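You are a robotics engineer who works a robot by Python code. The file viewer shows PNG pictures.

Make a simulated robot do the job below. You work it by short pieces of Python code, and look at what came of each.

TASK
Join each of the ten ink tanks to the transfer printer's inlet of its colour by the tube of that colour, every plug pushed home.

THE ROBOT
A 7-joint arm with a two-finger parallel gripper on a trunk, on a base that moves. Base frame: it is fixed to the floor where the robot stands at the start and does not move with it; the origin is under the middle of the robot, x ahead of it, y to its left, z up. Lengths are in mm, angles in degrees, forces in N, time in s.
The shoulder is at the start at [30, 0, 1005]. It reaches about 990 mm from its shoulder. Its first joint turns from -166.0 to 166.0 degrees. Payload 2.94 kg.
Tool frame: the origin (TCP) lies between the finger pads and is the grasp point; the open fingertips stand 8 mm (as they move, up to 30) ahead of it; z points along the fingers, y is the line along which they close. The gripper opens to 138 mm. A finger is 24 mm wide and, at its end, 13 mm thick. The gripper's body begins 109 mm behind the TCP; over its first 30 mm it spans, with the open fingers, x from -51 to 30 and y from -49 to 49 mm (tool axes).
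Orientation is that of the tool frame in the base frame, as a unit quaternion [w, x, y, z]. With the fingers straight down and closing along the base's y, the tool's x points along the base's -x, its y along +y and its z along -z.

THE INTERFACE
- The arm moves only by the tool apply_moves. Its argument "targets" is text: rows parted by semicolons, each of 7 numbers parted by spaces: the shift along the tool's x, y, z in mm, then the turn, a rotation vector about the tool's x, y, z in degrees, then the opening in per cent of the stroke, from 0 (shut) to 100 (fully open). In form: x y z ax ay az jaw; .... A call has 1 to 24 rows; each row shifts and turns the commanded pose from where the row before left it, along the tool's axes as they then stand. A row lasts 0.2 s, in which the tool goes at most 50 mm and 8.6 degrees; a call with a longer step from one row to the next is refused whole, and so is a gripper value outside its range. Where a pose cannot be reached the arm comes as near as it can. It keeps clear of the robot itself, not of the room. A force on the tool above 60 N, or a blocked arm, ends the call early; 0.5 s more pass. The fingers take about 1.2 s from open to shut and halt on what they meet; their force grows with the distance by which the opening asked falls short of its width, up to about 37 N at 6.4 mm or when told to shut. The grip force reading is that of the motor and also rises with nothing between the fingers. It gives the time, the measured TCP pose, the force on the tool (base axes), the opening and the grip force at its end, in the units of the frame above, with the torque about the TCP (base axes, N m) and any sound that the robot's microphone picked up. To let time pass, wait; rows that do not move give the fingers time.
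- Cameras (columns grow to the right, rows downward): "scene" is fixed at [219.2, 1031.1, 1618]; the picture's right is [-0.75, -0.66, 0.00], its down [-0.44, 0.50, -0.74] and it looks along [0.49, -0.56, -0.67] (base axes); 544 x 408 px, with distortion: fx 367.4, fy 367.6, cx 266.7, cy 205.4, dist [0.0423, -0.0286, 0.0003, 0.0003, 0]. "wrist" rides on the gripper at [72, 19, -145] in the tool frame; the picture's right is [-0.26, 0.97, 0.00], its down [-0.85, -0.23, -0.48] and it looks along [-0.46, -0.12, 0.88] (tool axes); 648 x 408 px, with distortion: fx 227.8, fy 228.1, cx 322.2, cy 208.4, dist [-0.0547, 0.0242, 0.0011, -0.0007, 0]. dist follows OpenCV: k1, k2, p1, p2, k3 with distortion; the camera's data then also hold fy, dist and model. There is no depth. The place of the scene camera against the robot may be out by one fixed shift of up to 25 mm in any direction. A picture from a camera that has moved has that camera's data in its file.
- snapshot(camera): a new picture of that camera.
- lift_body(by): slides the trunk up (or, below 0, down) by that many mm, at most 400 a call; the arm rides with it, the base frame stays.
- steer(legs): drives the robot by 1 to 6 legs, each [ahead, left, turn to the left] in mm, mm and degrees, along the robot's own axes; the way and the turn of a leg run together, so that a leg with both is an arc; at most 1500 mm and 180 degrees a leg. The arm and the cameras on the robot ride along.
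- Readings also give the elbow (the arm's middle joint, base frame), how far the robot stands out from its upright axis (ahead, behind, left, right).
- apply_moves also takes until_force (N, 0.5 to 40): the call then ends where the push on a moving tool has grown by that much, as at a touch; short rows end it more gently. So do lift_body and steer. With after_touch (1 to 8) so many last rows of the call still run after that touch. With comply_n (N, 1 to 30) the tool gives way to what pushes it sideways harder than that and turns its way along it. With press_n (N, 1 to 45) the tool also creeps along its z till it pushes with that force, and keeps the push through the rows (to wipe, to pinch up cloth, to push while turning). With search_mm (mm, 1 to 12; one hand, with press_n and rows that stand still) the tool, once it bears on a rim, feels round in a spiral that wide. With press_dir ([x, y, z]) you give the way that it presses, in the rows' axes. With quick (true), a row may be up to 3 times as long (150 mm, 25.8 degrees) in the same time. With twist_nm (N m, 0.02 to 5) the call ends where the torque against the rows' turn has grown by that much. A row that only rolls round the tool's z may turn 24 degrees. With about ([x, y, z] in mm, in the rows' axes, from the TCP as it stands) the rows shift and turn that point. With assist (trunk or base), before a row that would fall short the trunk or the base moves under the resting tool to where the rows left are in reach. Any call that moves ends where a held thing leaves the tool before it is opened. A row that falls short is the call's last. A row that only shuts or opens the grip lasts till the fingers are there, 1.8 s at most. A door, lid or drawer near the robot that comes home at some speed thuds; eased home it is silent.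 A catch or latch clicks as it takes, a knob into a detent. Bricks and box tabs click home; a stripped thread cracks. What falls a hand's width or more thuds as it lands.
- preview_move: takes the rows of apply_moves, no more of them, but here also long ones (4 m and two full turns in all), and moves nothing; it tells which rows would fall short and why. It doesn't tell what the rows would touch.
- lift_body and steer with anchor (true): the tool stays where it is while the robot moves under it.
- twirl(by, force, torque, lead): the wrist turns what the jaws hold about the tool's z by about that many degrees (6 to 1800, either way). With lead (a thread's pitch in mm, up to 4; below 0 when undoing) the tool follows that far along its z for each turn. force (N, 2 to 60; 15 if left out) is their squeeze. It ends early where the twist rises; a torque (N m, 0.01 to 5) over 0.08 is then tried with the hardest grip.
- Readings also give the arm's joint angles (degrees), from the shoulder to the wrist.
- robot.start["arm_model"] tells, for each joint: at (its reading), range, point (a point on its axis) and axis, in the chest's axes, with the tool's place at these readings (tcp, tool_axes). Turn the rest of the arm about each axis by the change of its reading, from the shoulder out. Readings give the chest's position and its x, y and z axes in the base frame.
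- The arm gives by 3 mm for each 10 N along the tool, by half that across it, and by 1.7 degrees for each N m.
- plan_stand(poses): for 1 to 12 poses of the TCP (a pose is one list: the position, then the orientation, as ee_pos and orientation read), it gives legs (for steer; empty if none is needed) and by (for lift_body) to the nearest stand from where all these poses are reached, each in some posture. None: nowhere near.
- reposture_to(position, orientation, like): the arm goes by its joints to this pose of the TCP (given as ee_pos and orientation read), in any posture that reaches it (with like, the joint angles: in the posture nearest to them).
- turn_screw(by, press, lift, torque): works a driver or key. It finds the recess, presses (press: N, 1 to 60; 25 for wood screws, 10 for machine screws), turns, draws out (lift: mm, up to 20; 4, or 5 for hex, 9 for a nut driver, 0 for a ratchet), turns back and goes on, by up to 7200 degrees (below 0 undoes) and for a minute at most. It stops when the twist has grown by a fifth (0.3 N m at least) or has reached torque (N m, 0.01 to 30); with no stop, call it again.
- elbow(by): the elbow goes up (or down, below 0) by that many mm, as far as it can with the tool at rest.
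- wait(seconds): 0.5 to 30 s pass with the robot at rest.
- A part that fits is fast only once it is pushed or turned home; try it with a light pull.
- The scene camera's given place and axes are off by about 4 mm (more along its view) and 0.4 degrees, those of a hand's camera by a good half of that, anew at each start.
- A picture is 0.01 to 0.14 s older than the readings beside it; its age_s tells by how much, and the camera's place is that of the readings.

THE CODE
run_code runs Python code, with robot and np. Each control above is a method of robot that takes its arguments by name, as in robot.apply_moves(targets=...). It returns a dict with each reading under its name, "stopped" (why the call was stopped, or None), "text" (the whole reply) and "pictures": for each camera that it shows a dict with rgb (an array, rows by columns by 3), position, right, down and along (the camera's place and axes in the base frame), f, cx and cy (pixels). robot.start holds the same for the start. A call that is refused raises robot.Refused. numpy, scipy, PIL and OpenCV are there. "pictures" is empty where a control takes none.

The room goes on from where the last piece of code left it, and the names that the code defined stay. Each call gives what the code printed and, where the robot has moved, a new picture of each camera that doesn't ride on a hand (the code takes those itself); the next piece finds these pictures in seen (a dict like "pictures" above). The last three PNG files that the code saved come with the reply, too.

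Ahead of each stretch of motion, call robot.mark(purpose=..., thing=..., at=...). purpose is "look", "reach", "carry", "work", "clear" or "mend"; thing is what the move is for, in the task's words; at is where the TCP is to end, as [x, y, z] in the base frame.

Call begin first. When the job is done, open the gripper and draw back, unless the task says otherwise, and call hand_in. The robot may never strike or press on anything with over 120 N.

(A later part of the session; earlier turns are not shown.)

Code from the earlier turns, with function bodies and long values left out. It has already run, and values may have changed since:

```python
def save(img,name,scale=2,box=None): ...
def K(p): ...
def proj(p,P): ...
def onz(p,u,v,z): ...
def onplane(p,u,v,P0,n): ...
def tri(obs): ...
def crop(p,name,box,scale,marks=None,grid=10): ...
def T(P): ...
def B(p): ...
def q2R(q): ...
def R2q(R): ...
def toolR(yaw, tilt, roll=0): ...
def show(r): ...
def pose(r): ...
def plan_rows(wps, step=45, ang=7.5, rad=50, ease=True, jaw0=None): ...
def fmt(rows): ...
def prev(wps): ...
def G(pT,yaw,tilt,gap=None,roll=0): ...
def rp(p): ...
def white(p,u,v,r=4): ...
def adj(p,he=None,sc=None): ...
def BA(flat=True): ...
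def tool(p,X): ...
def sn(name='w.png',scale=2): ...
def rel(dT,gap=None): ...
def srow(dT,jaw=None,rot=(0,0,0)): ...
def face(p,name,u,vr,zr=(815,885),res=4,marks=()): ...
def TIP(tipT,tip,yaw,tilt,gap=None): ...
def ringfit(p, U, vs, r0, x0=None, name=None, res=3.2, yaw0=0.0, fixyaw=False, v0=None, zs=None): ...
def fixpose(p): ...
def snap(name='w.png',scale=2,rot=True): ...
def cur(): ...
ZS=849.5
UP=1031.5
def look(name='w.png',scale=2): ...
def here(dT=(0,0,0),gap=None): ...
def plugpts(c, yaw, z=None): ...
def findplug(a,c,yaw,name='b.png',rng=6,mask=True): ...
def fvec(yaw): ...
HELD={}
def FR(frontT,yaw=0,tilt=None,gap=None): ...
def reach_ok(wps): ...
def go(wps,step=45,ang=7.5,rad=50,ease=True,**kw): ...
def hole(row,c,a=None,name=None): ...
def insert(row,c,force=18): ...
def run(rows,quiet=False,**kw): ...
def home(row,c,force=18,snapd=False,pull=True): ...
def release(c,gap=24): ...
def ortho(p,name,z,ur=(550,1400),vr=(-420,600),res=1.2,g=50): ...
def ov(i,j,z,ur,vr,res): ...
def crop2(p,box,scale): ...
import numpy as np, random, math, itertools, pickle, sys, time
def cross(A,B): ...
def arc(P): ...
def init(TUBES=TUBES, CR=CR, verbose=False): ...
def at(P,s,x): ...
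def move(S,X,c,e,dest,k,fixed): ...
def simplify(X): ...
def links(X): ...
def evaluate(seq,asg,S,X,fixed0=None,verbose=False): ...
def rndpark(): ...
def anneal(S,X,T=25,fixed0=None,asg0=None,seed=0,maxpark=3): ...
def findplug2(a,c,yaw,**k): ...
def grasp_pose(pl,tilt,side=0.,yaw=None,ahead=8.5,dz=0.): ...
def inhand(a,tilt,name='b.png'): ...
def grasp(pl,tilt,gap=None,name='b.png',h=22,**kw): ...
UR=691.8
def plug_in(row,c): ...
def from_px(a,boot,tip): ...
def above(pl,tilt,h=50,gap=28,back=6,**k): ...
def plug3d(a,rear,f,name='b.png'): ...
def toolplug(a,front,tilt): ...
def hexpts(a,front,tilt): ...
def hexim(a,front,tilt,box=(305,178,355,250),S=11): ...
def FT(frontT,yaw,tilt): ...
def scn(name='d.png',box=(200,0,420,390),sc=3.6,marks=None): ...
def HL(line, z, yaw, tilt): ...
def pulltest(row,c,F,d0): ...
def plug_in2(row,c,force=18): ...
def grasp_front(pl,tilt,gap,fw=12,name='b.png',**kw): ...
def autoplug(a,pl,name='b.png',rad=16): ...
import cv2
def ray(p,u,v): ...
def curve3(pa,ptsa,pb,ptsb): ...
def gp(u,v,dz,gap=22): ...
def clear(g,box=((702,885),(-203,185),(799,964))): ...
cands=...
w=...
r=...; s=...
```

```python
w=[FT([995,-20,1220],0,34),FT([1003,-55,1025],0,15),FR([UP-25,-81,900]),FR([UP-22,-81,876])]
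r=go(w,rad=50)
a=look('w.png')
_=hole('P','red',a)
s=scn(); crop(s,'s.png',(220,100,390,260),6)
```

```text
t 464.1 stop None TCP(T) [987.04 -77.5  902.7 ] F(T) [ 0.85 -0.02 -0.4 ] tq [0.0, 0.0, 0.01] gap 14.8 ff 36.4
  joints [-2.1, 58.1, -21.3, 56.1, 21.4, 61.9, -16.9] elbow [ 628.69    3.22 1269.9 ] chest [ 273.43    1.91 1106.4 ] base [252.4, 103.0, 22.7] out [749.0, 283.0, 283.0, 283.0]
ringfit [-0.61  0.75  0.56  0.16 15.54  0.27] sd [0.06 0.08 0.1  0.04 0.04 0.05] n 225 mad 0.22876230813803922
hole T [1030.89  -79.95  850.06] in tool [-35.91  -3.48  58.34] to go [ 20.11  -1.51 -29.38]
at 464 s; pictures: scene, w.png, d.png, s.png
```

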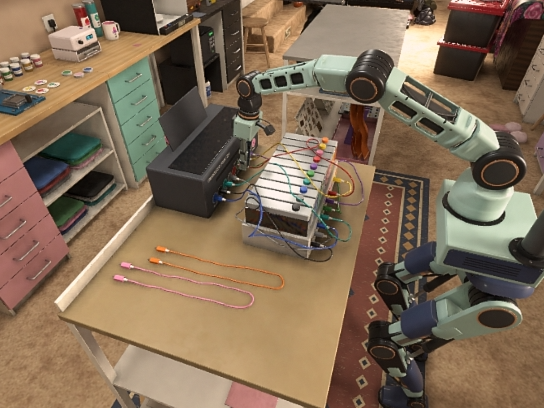

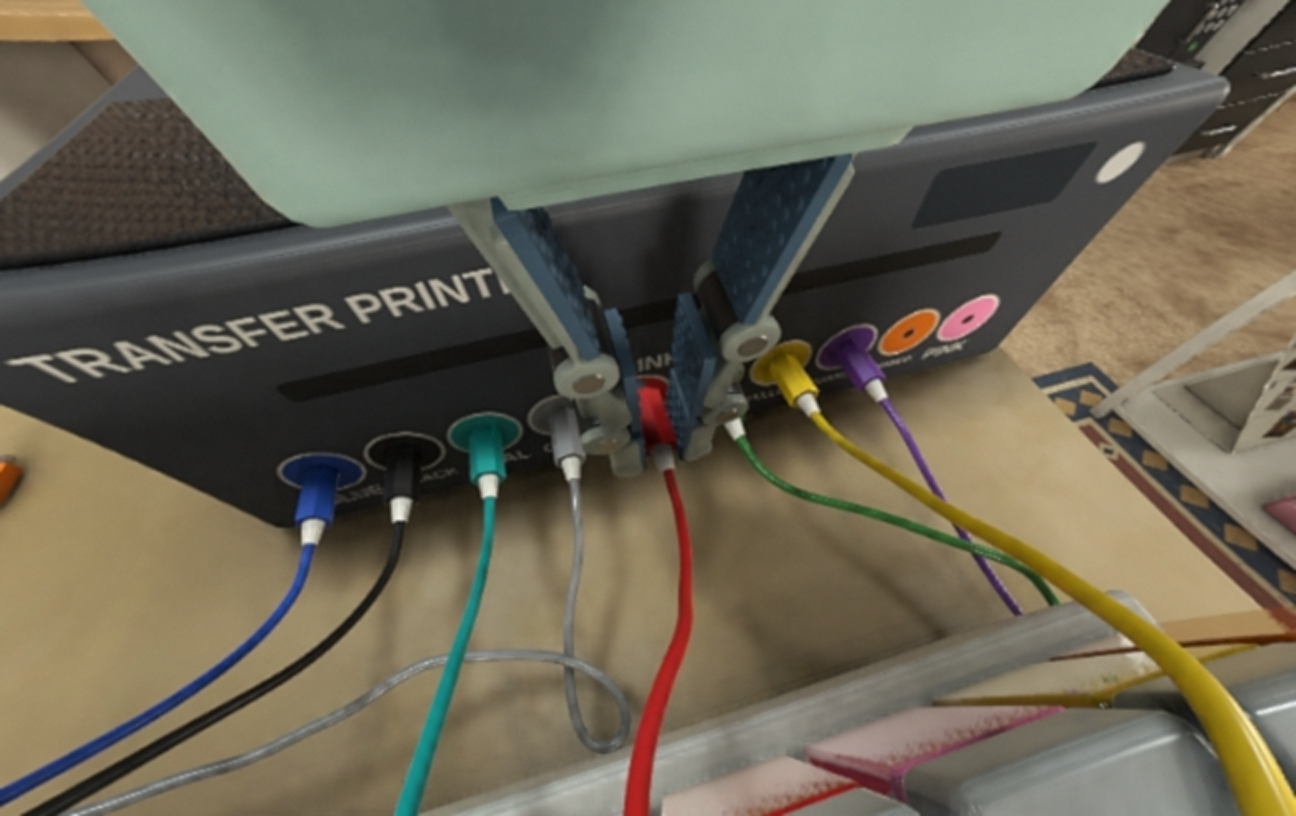

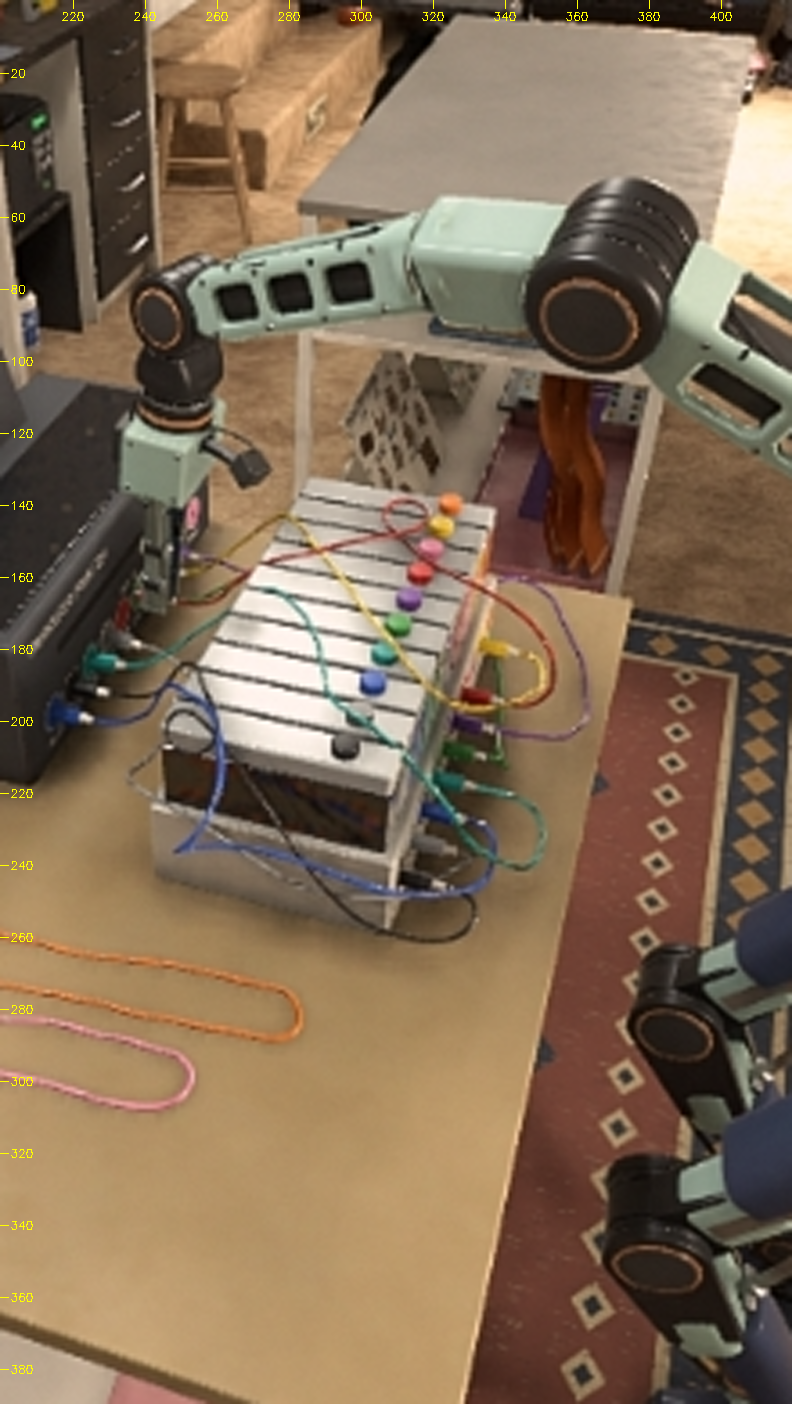

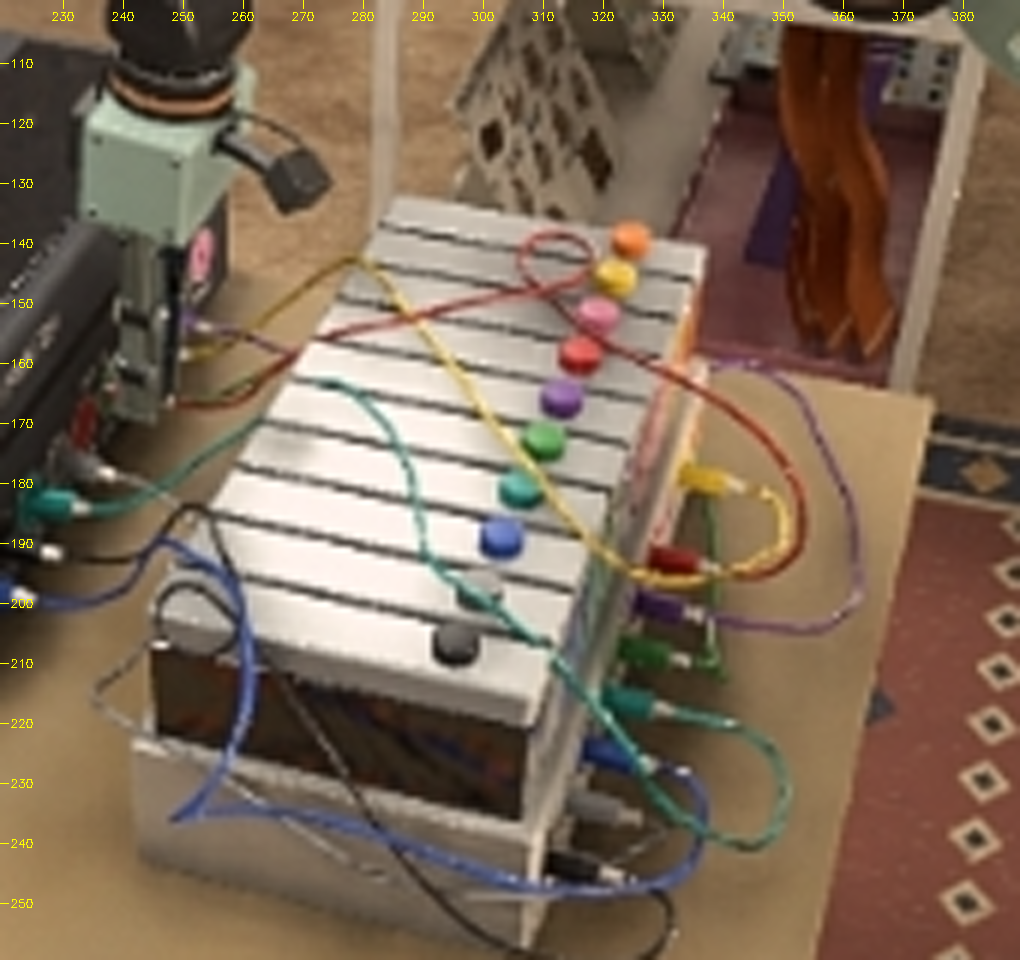

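```python
r=go([FR([UP-15,-81.8,ZS-1.0],0)])
robot.mark(purpose='work',thing='red tube plug into the printer',at=list(B([UP-24,-81,874])))
r=plug_in2('P','red')
a=look('w.png')
```

```text
t 464.7 stop None TCP(T) [993.62 -81.23 872.1 ] F(T) [ 0.37 -0.15  1.1 ] tq [0.01, 0.02, 0.0] gap 14.8 ff 37.3
  joints [-1.1, 62.0, -20.5, 53.5, 21.6, 60.8, -16.8] elbow [ 635.23    0.47 1247.8 ] chest [ 272.96    2.1  1106.5 ] base [252.3, 103.0, 22.7] out [756.0, 283.0, 283.0, 283.0]
ringfit [-0.73 -0.48  0.89  0.06 15.67  0.18] sd [0.05 0.07 0.07 0.03 0.03 0.04] n 236 mad 0.14687924346193704
hole T [1030.77  -81.18  850.39] in tool [-33.39  -0.37  27.14] to go [13.75  1.59  1.17]
F [-3.61  2.    2.5 ] None
ringfit [-0.01 -0.26 -0.04  0.23 15.66  0.25] sd [0.05 0.07 0.07 0.03 0.03 0.04] n 240 mad 0.17444912440138705
hole T [1031.49  -80.96  849.46] in tool [-25.73  -1.77  26.43] to go [6.07 0.24 0.96]
  >> ['heard: snap']
F [-11.95   2.99   3.  ] snap True
ringfit [ 0.06 -0.35  0.26  0.16 15.66  0.23] sd [0.05 0.07 0.07 0.03 0.03 0.04] n 258 mad 0.19896190928961222
hole T [1031.56  -81.05  849.76] in tool [-18.14  -1.9   25.58] to go [-1.56  0.1   0.95]
pull 6.279389693808743 [ 1.45  2.58 -0.01]
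ringfit [-0.31 -0.2   0.53  0.15 15.65  0.31] sd [0.05 0.07 0.07 0.03 0.03 0.05] n 253 mad 0.2108971964107269
hole T [1031.19  -80.9   850.03] in tool [-18.21  -1.91  25.59] to go [-1.51  0.09  0.92]
HELD
at 469 s; pictures: scene, w.png
```

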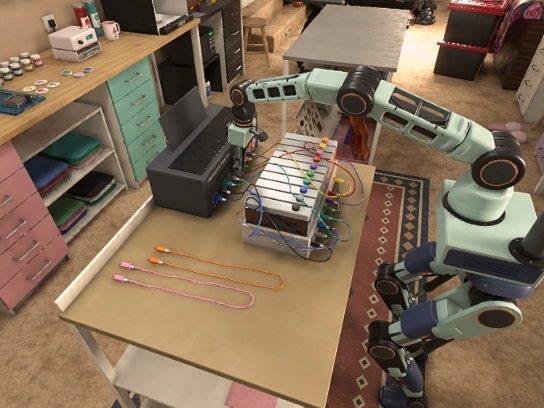

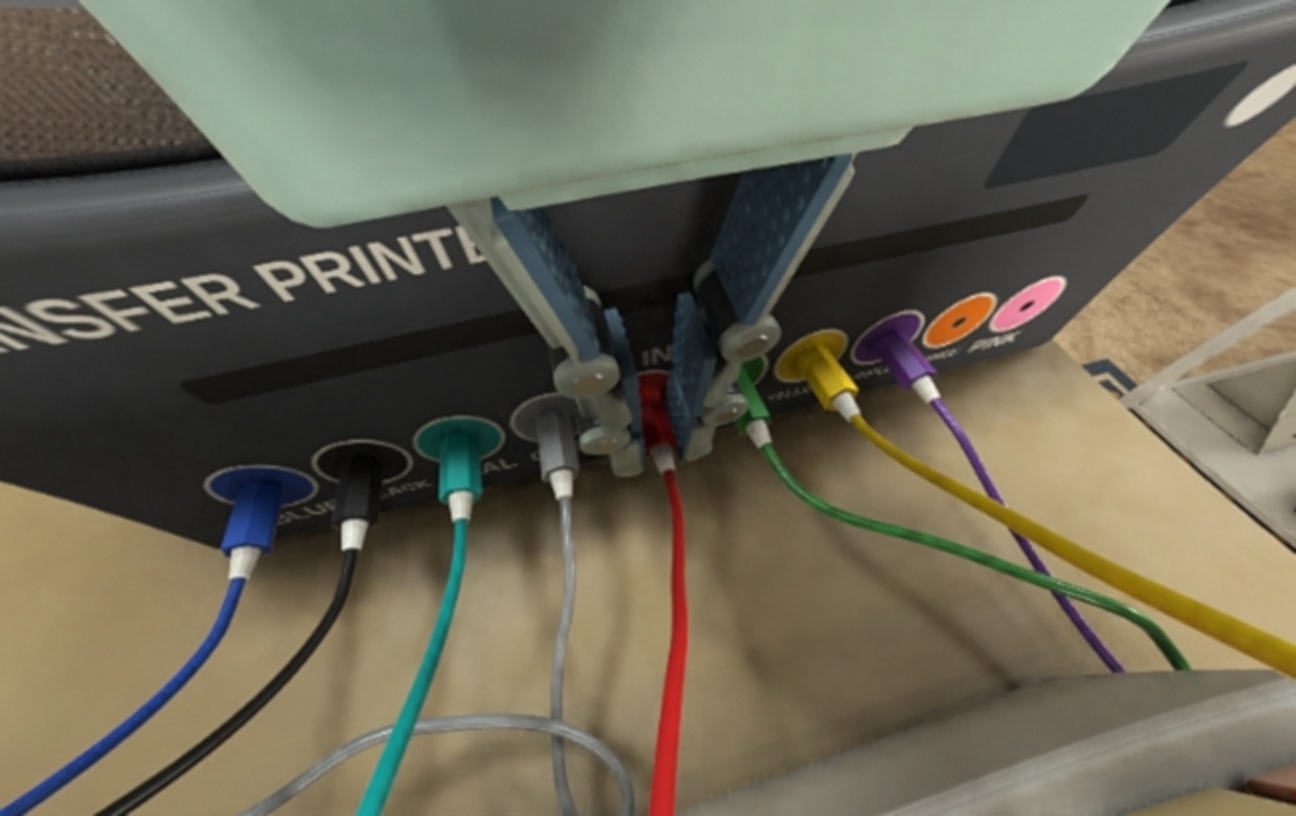

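```python
for tl,ah in ((12,8.5),(24,10.5),(40,13.5)):
    P,R=grasp_pose([1000,300,0],tl,ahead=ah)[:2]
    print(tl,np.round(T(P),1),[np.round(T(P+R@np.array([x,0,30.])),1) for x in (12,-12)])
s=scn()
crop(s,'s.png',(105,235,185,295),12)
print(from_px(s,(167.5,251),(155,248)),from_px(s,(160.5,262.5),(148,259.5)),from_px(s,(133.5,267),(120,263.5)),from_px(s,(127,281),(113,276.5)))
```

```text
12 [1002.8  301.8  833.3] [array([997.3, 301.8, 801.5]), array([1020.7,  301.8,  806.5])]
24 [998.3 301.8 833.8] [array([999.5, 301.8, 801.5]), array([1021.4,  301.8,  811.2])]
40 [991.8 301.8 832.1] [array([1001.9,  301.8,  801.5]), array([1020.3,  301.8,  816.9])]
from px [1089.42  295.95] 2.1156847197476267 len 40.655372383151764
from px [1085.87  339.9 ] 2.592193715592449 len 39.39747126040716
from px [1148.35  377.79] 1.8381620076130067 len 43.05480398922412
from px [1137.01  423.85] -0.8539611643723348 len 44.78397109985801
[1089.42  295.95    2.12] [1085.87  339.9     2.59] [1148.35  377.79    1.84] [1137.01  423.85   -0.85]
at 469 s; pictures: d.png, s.png
```

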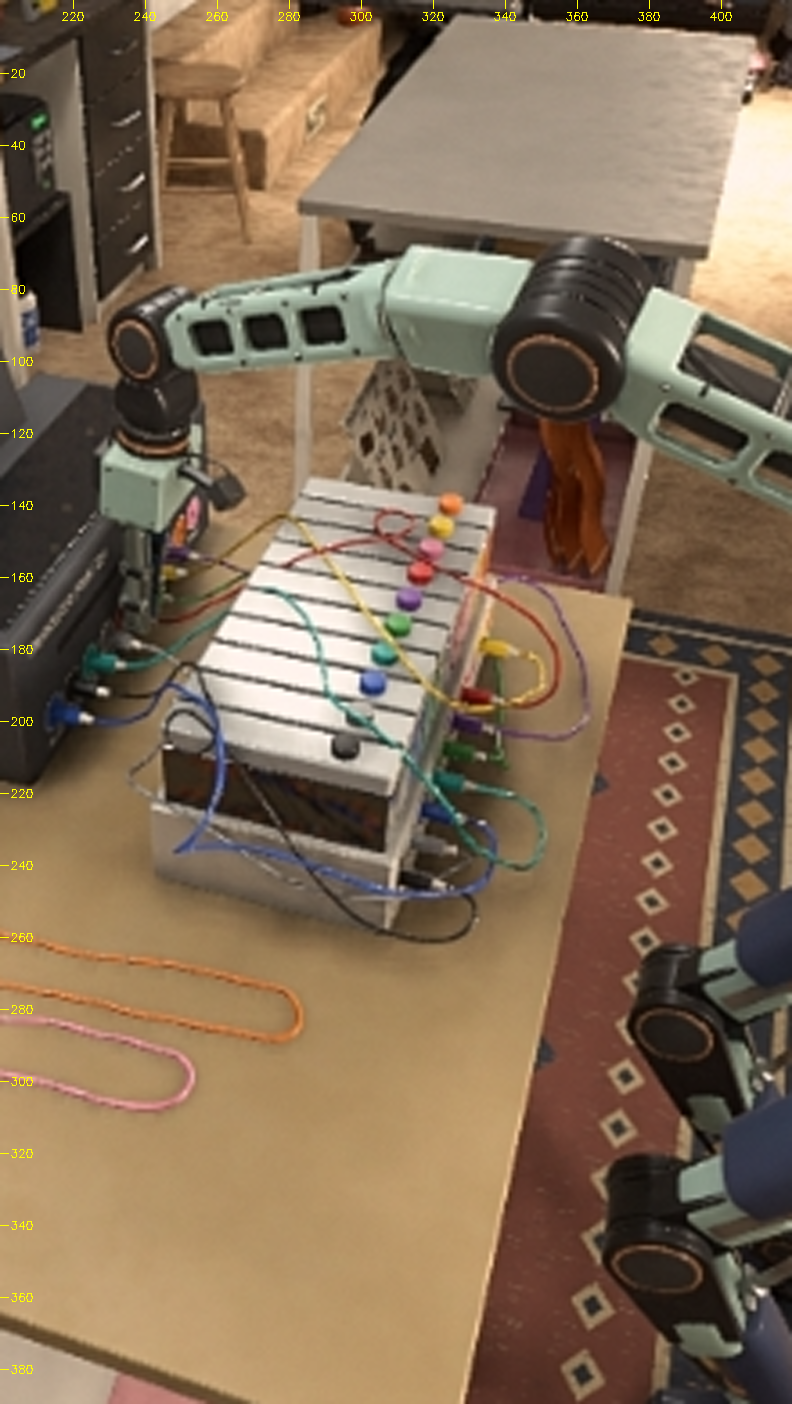

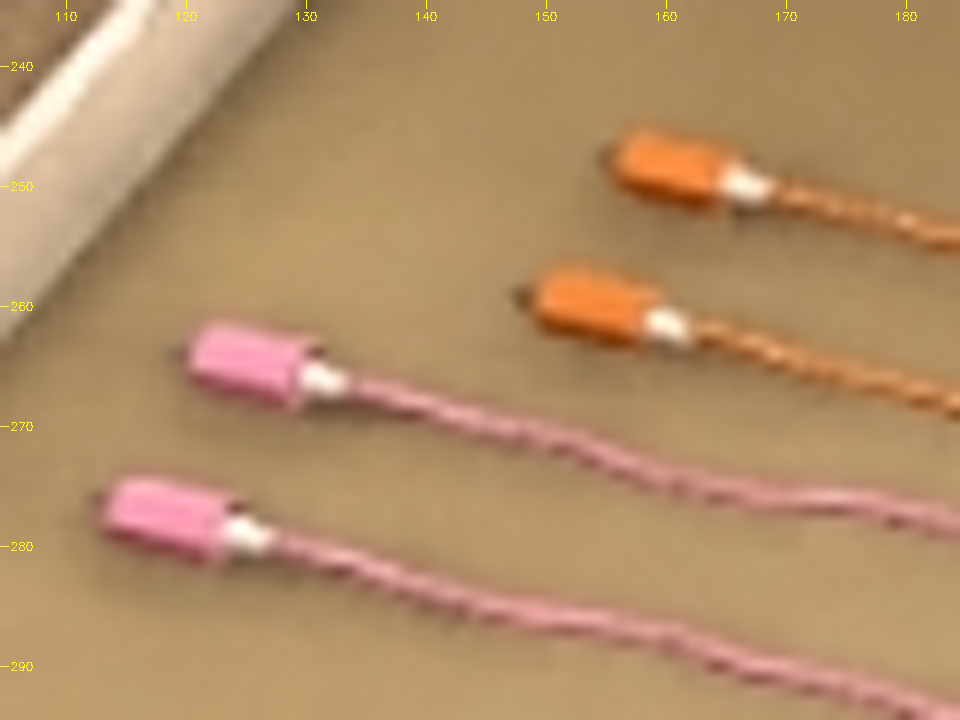

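```python
release('red')
robot.mark(purpose='reach',thing='orange tube plug',at=list(B([1091,296,833])))
r=go([here((-8,0,60),24),G([1000,-50,1000],0,15,25),G([1020,-10,1040],0,20,26)],rad=50)
r=robot.steer(legs=[[0,290,0]]); print(r['text'][:900])
s=scn()
```

```text
t 471.3 stop None TCP(T) [1008.96  -10.96 1065.1 ] F(T) [ 0.73  0.46 -0.3 ] tq [0.03, -0.02, 0.0] gap 25.4 ff 0.0
  joints [-9.1, 42.6, -21.6, 60.0, 18.4, 60.2, -10.2] elbow [ 568.22   32.94 1350.9 ] chest [ 271.91    2.96 1106.6 ] base [252.4, 103.0, 22.7] out [757.0, 283.0, 283.0, 283.0]
clock: 474.3
ee_pos: [829.2, 631.4, 1065.6]
orientation: [0.171, -0.187, 0.967, 0.032]
wrist_force: [-0.3, -0.1, -0.5]
torque: [0.0, -0.02, -0.01]
finger_gap: 25.4
finger_force: 0.0
joint angles: [-9.4, 42.4, -21.8, 60.5, 18.1, 59.7, -10.1]
elbow: [403.5, 510.3, 1350.4]
trunk travel left (down, up): [-327.0, 127.0]
robot x, y, heading: [143.9, 364.6, 22.5]
stands out: [757.0, 283.0, 283.0, 283.0]
chest position: [142.2, 369.3, 1107.0]
chest axes: [[0.923, 0.3849, 0.0], [-0.3849, 0.923, -0.0003], [-0.0001, 0.0002, 1.0]]
at 474 s; pictures: scene, d.png
```

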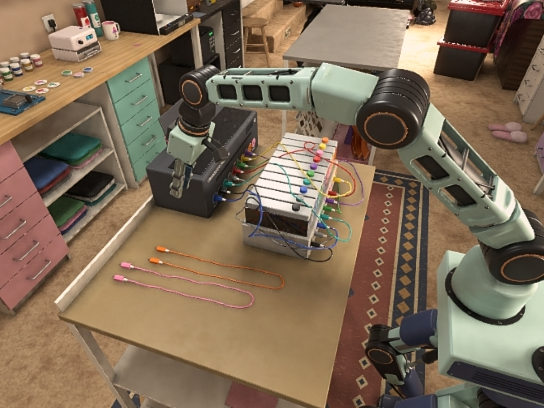

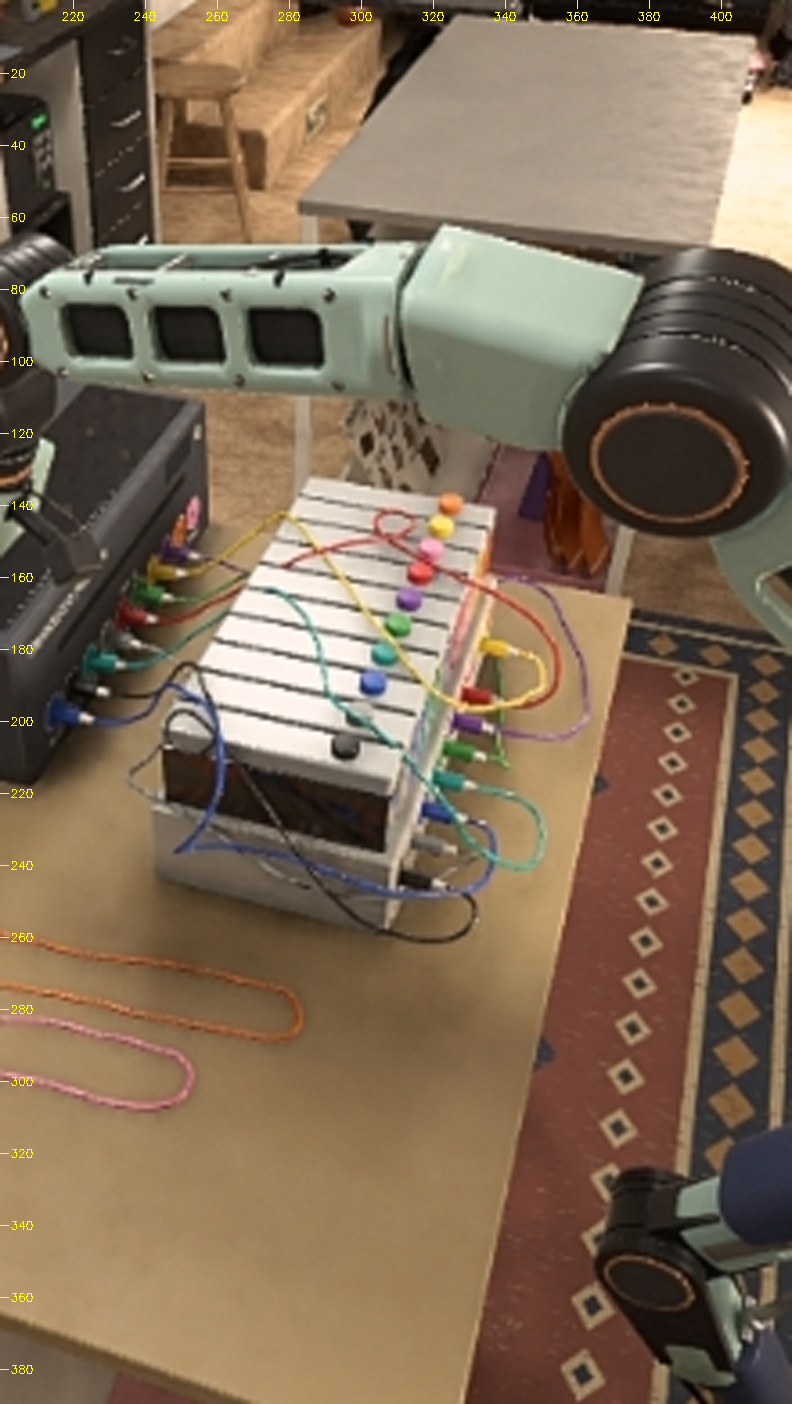

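```python
a=look()
print(cur()[0],a['P'])
assert np.linalg.norm(cur()[0]-a['P'])<6
pl=np.array([1092,294.5,2.])
r=go([above(pl,23,h=35,gap=26,back=6,ahead=11.5)])
a=look('w.png')
pl=autoplug(a,pl,name='c.png',rad=14); print(pl)
```

```text
[ 828.67  632.97 1066.1 ] [ 828.67  632.97 1066.1 ]
t 476.0 stop None TCP(T) [1082.84  295.48  868.2 ] F(T) [0.3 0.2 0. ] tq [0.01, -0.02, 0.02] gap 25.4 ff 0.1
  joints [-5.9, 66.9, -16.3, 46.6, 20.7, 45.8, -10.7] elbow [ 641.87  319.09 1219.9 ] chest [ 270.19  288.6  1107.  ] base [144.0, 364.4, 22.5] out [837.0, 283.0, 283.0, 283.0]
boot [1088.86  291.09  807.3 ] yaw 2.0
plug rear [1092.86  291.25    4.25] score 3.92
[1092.86  291.25    4.25]
at 476 s; pictures: scene, w.png, c.png
```

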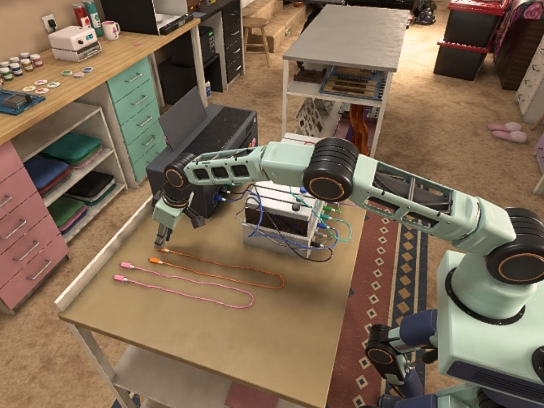

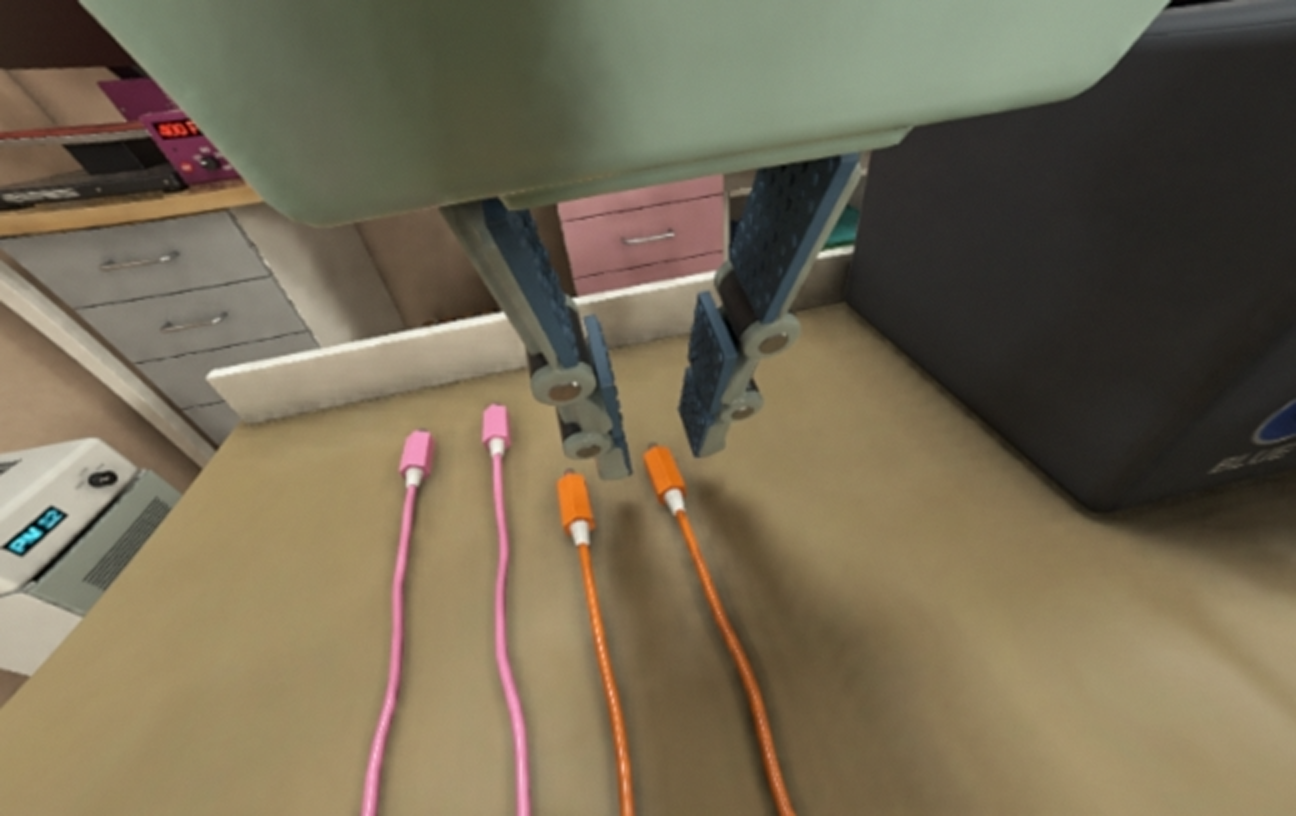

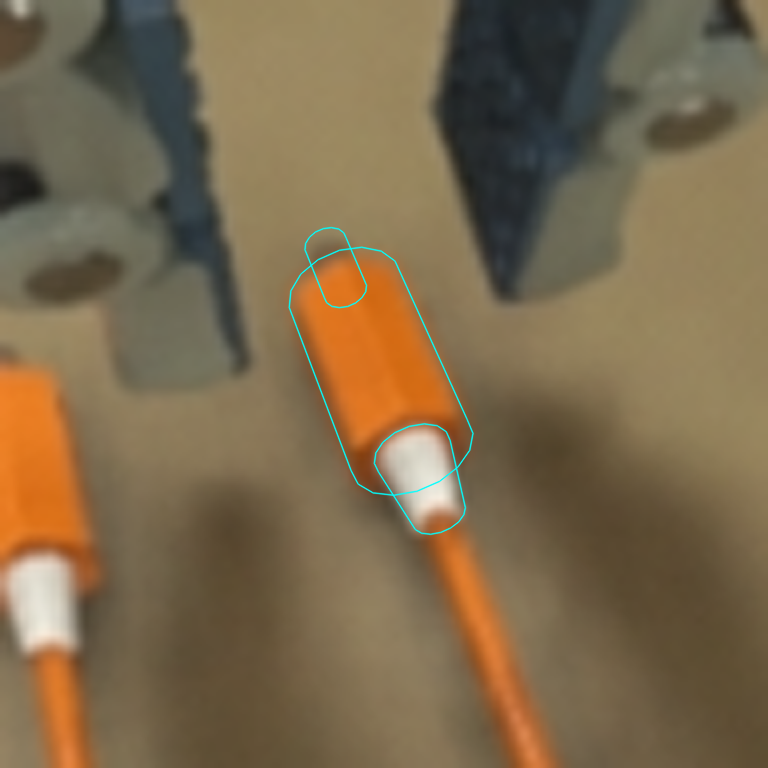

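```python
r=grasp(pl,23,gap=25.5,dz=-1.5,ahead=11.5)
print(HELD)
for q,y in (([1088,337,3],'Ol'),([1158,377,2],'Pr'),([1147,421,0],'Pl')):
    print(y,autoplug(a,q,name='c2.png',rad=14))
```

```text
t 477.6 stop None TCP(T) [1093.93  291.97  832.9 ] F(T) [ 0.44 -0.5   0.2 ] tq [-0.01, -0.03, 0.0] gap 15.1 ff 37.5
  joints [-4.4, 71.6, -15.0, 42.7, 20.6, 44.2, -12.9] elbow [ 650.2   311.94 1187.3 ] chest [ 270.22  288.69 1107.  ] base [144.0, 364.5, 22.5] out [846.0, 283.0, 283.0, 283.0]
grasp err [ 0.28 -0.87  1.43]
plug rear [1092.85  289.73   -1.34] score 4.14
front in tool [-13.44  -2.28  35.18] yaw diff -5.25
{'tilt': 23, 'front': array([-13.44,  -2.  ,  35.18])}
boot [1083.79  335.28  807.3 ] yaw 4.0
plug rear [1088.03  335.59    4.  ] score 3.64
Ol [1088.03  335.59    4.  ]
boot [1151.24  375.54  807.3 ] yaw 6.0
plug rear [1154.72  376.01    4.5 ] score 1.50
Pr [1154.72  376.01    4.5 ]
boot [1141.62  419.51  807.3 ] yaw 6.0
plug rear [1145.85  419.73    3.75] score 1.52
Pl [1145.85  419.73    3.75]
at 478 s; pictures: scene, b.png, c2.png
```

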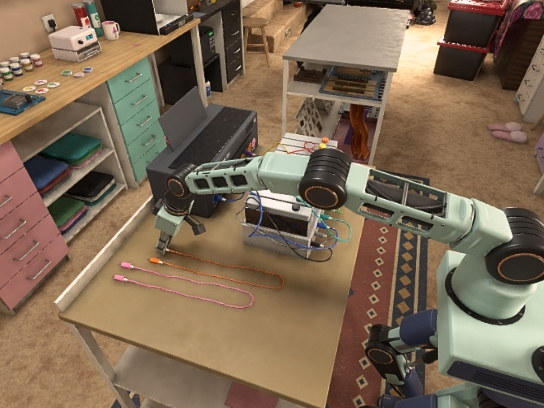

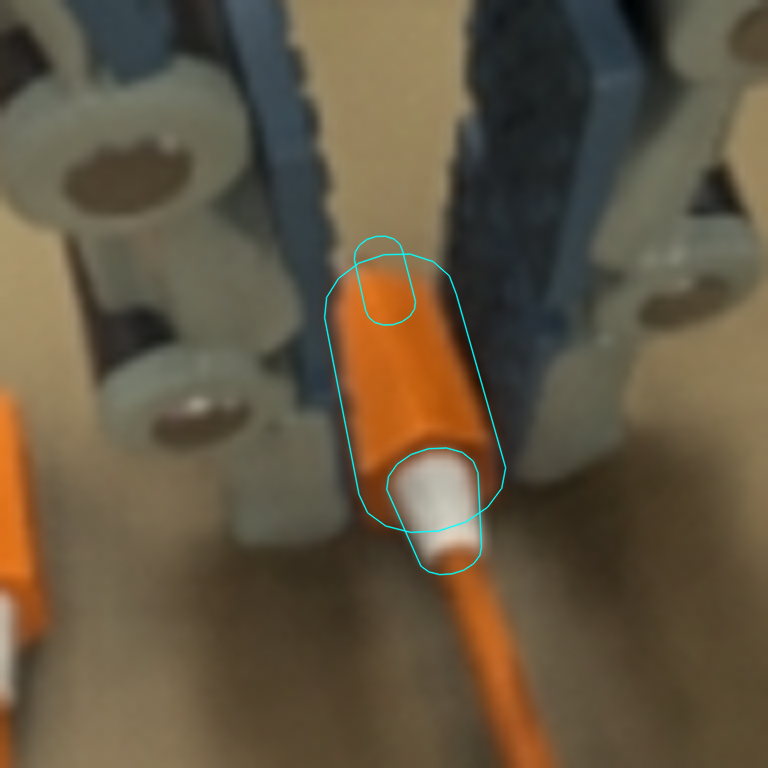

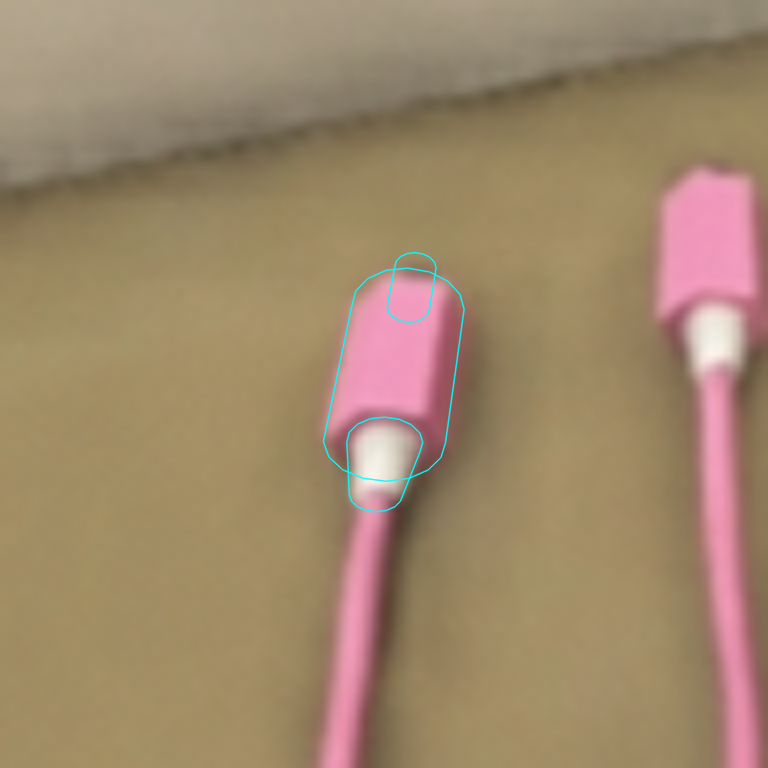

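```python
robot.mark(purpose='carry',thing='orange tube plug to the orange tank',at=list(B([UR-40,-185,880])))
w=[FT([1108,291,862],2,23),FT([960,288,1030],0,23),HL([660,295],1260,0,18),HL([585,210],1340,0,18),HL([575,0],1220,-15,20),FT([648,-200,1000],-25,23),FR([UR-30,-192,895],-5),FR([UR-22,-185,874],0)]
r=go(w,rad=50)
a=look('w.png')
_=hole('R','orange',a)
hexim(a,HELD['front'],23)
s=scn()
```

```text
t 485.3 stop None TCP(T) [ 645.75 -186.26  896.4 ] F(T) [ 0.05 -0.67 -0.5 ] tq [0.02, -0.01, -0.03] gap 15.1 ff 36.9
  joints [35.8, 47.1, -41.0, 93.7, 64.4, 57.0, -105.7] elbow [ 517.2   107.16 1332.7 ] chest [ 270.02  288.99 1107.4 ] base [144.0, 364.5, 22.5] out [392.0, 283.0, 283.0, 528.0]
ringfit [-1.65 -0.35  1.06  0.02 15.78  0.16] sd [0.51 0.15 0.47 0.1  0.04 0.11] n 169 mad 0.126878894168577
hole T [ 690.15 -185.05  850.56] in tool [-23.82   0.92  60.46] to go [ 19.39   3.09 -19.23]
at 485 s; pictures: scene, w.png, d.png
```

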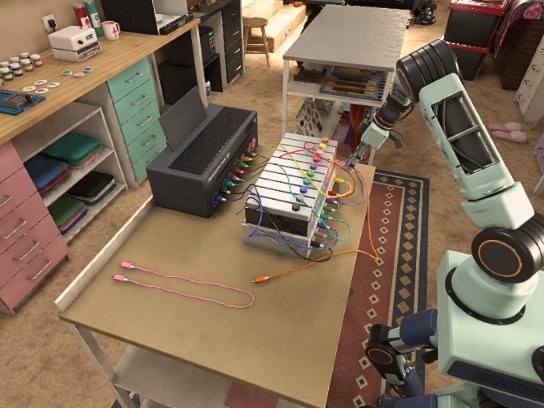

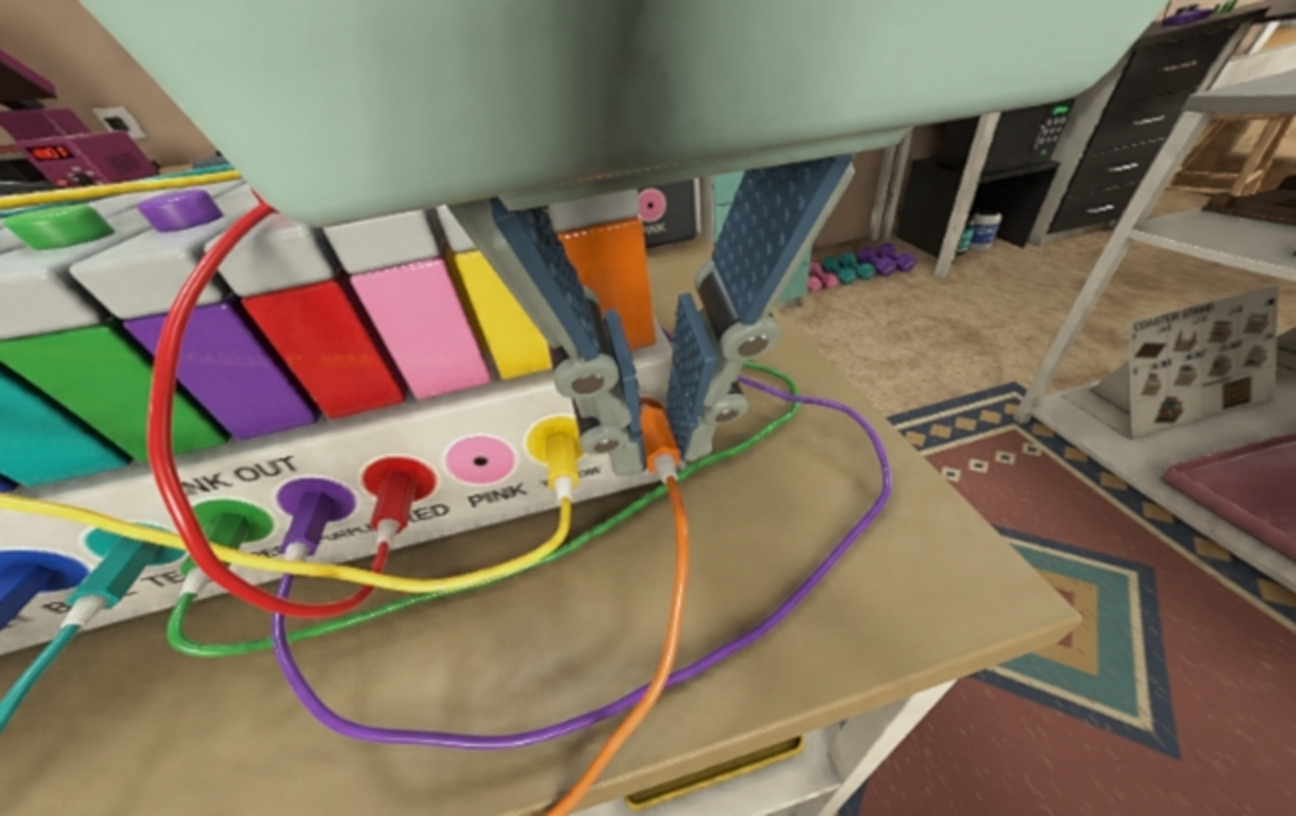

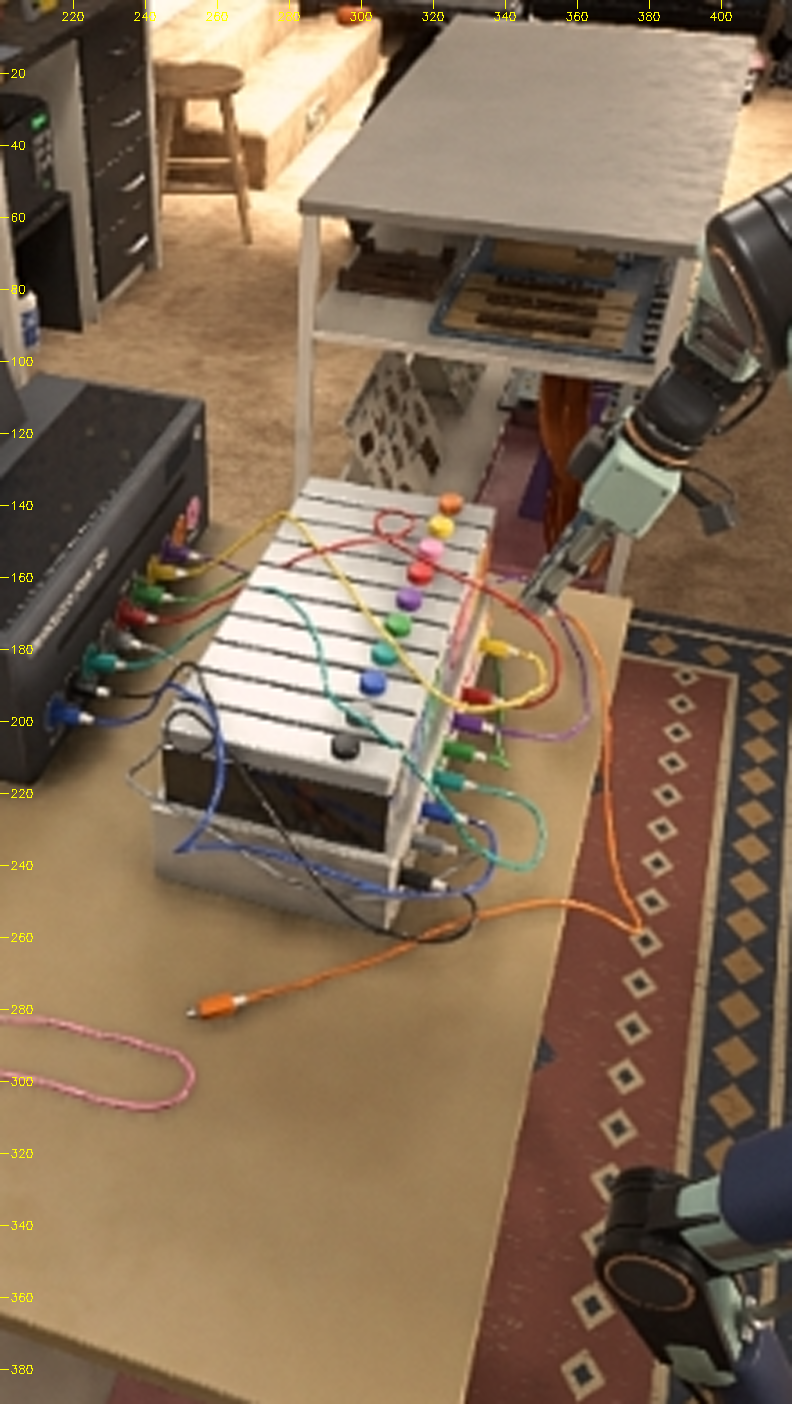

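```python
s0=s
r=go([FR([UR-15,-184,ZS+1.0],0)])
robot.mark(purpose='work',thing='orange tube plug into the orange tank',at=list(B([UR-26,-185,877])))
r=plug_in2('R','orange')
a=look('w.png')
s=scn()
from PIL import Image
im=np.hstack([s0['rgb'][230:300,240:390],s['rgb'][230:300,240:390]])
Image.fromarray(cv2.resize(im,None,fx=4.5,fy=4.5,interpolation=cv2.INTER_CUBIC)).save('s.png')
```

```text
t 485.9 stop None TCP(T) [ 650.32 -183.48  877.8 ] F(T) [-0.45 -0.04 -0.5 ] tq [-0.01, 0.04, 0.0] gap 15.1 ff 36.9
  joints [35.8, 48.3, -39.3, 94.7, 66.3, 54.4, -107.4] elbow [ 524.23  103.45 1326.3 ] chest [ 269.93  289.03 1107.4 ] base [144.0, 364.4, 22.5] out [398.0, 283.0, 283.0, 523.0]
ringfit [-0.64 -0.53  0.09  0.16 15.88 -0.  ] sd [0.46 0.14 0.37 0.1  0.04 0.09] n 161 mad 0.1094116920128574
hole T [ 691.16 -185.23  849.59] in tool [-25.62  -3.02  40.94] to go [13.47 -0.98 -0.52]
F [-2.52  0.16 -0.4 ] None
ringfit [-0.49 -0.38 -0.28 -0.04 15.89 -0.08] sd [0.55 0.15 0.46 0.13 0.04 0.11] n 159 mad 0.09614888549507938
hole T [ 691.31 -185.08  849.22] in tool [-17.87  -2.43  37.13] to go [ 4.85 -0.41 -0.07]
  >> ['heard: snap']
F [-16.12   4.14   1.2 ] snap True
ringfit [-0.07 -0.34  0.34 -0.12 15.86  0.07] sd [0.5  0.15 0.46 0.12 0.04 0.11] n 153 mad 0.08580760506190543
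hole T [ 691.73 -185.04  849.84] in tool [-10.85  -2.36  34.15] to go [-2.78 -0.36 -0.02]
pull 7.9490672423468 [-3.5  -0.34 -0.45]
pull more 3.9020534241097877 [ 2.36 -1.02 -0.94]
ringfit [-1.46 -1.35  1.49 -0.16 15.88  0.08] sd [0.51 0.15 0.44 0.12 0.04 0.11] n 154 mad 0.08514622154389428
hole T [ 690.34 -186.05  850.99] in tool [-10.82  -2.39  33.99] to go [-2.88 -0.38  0.05]
HELD
at 491 s; pictures: scene, w.png, d.png, s.png
```

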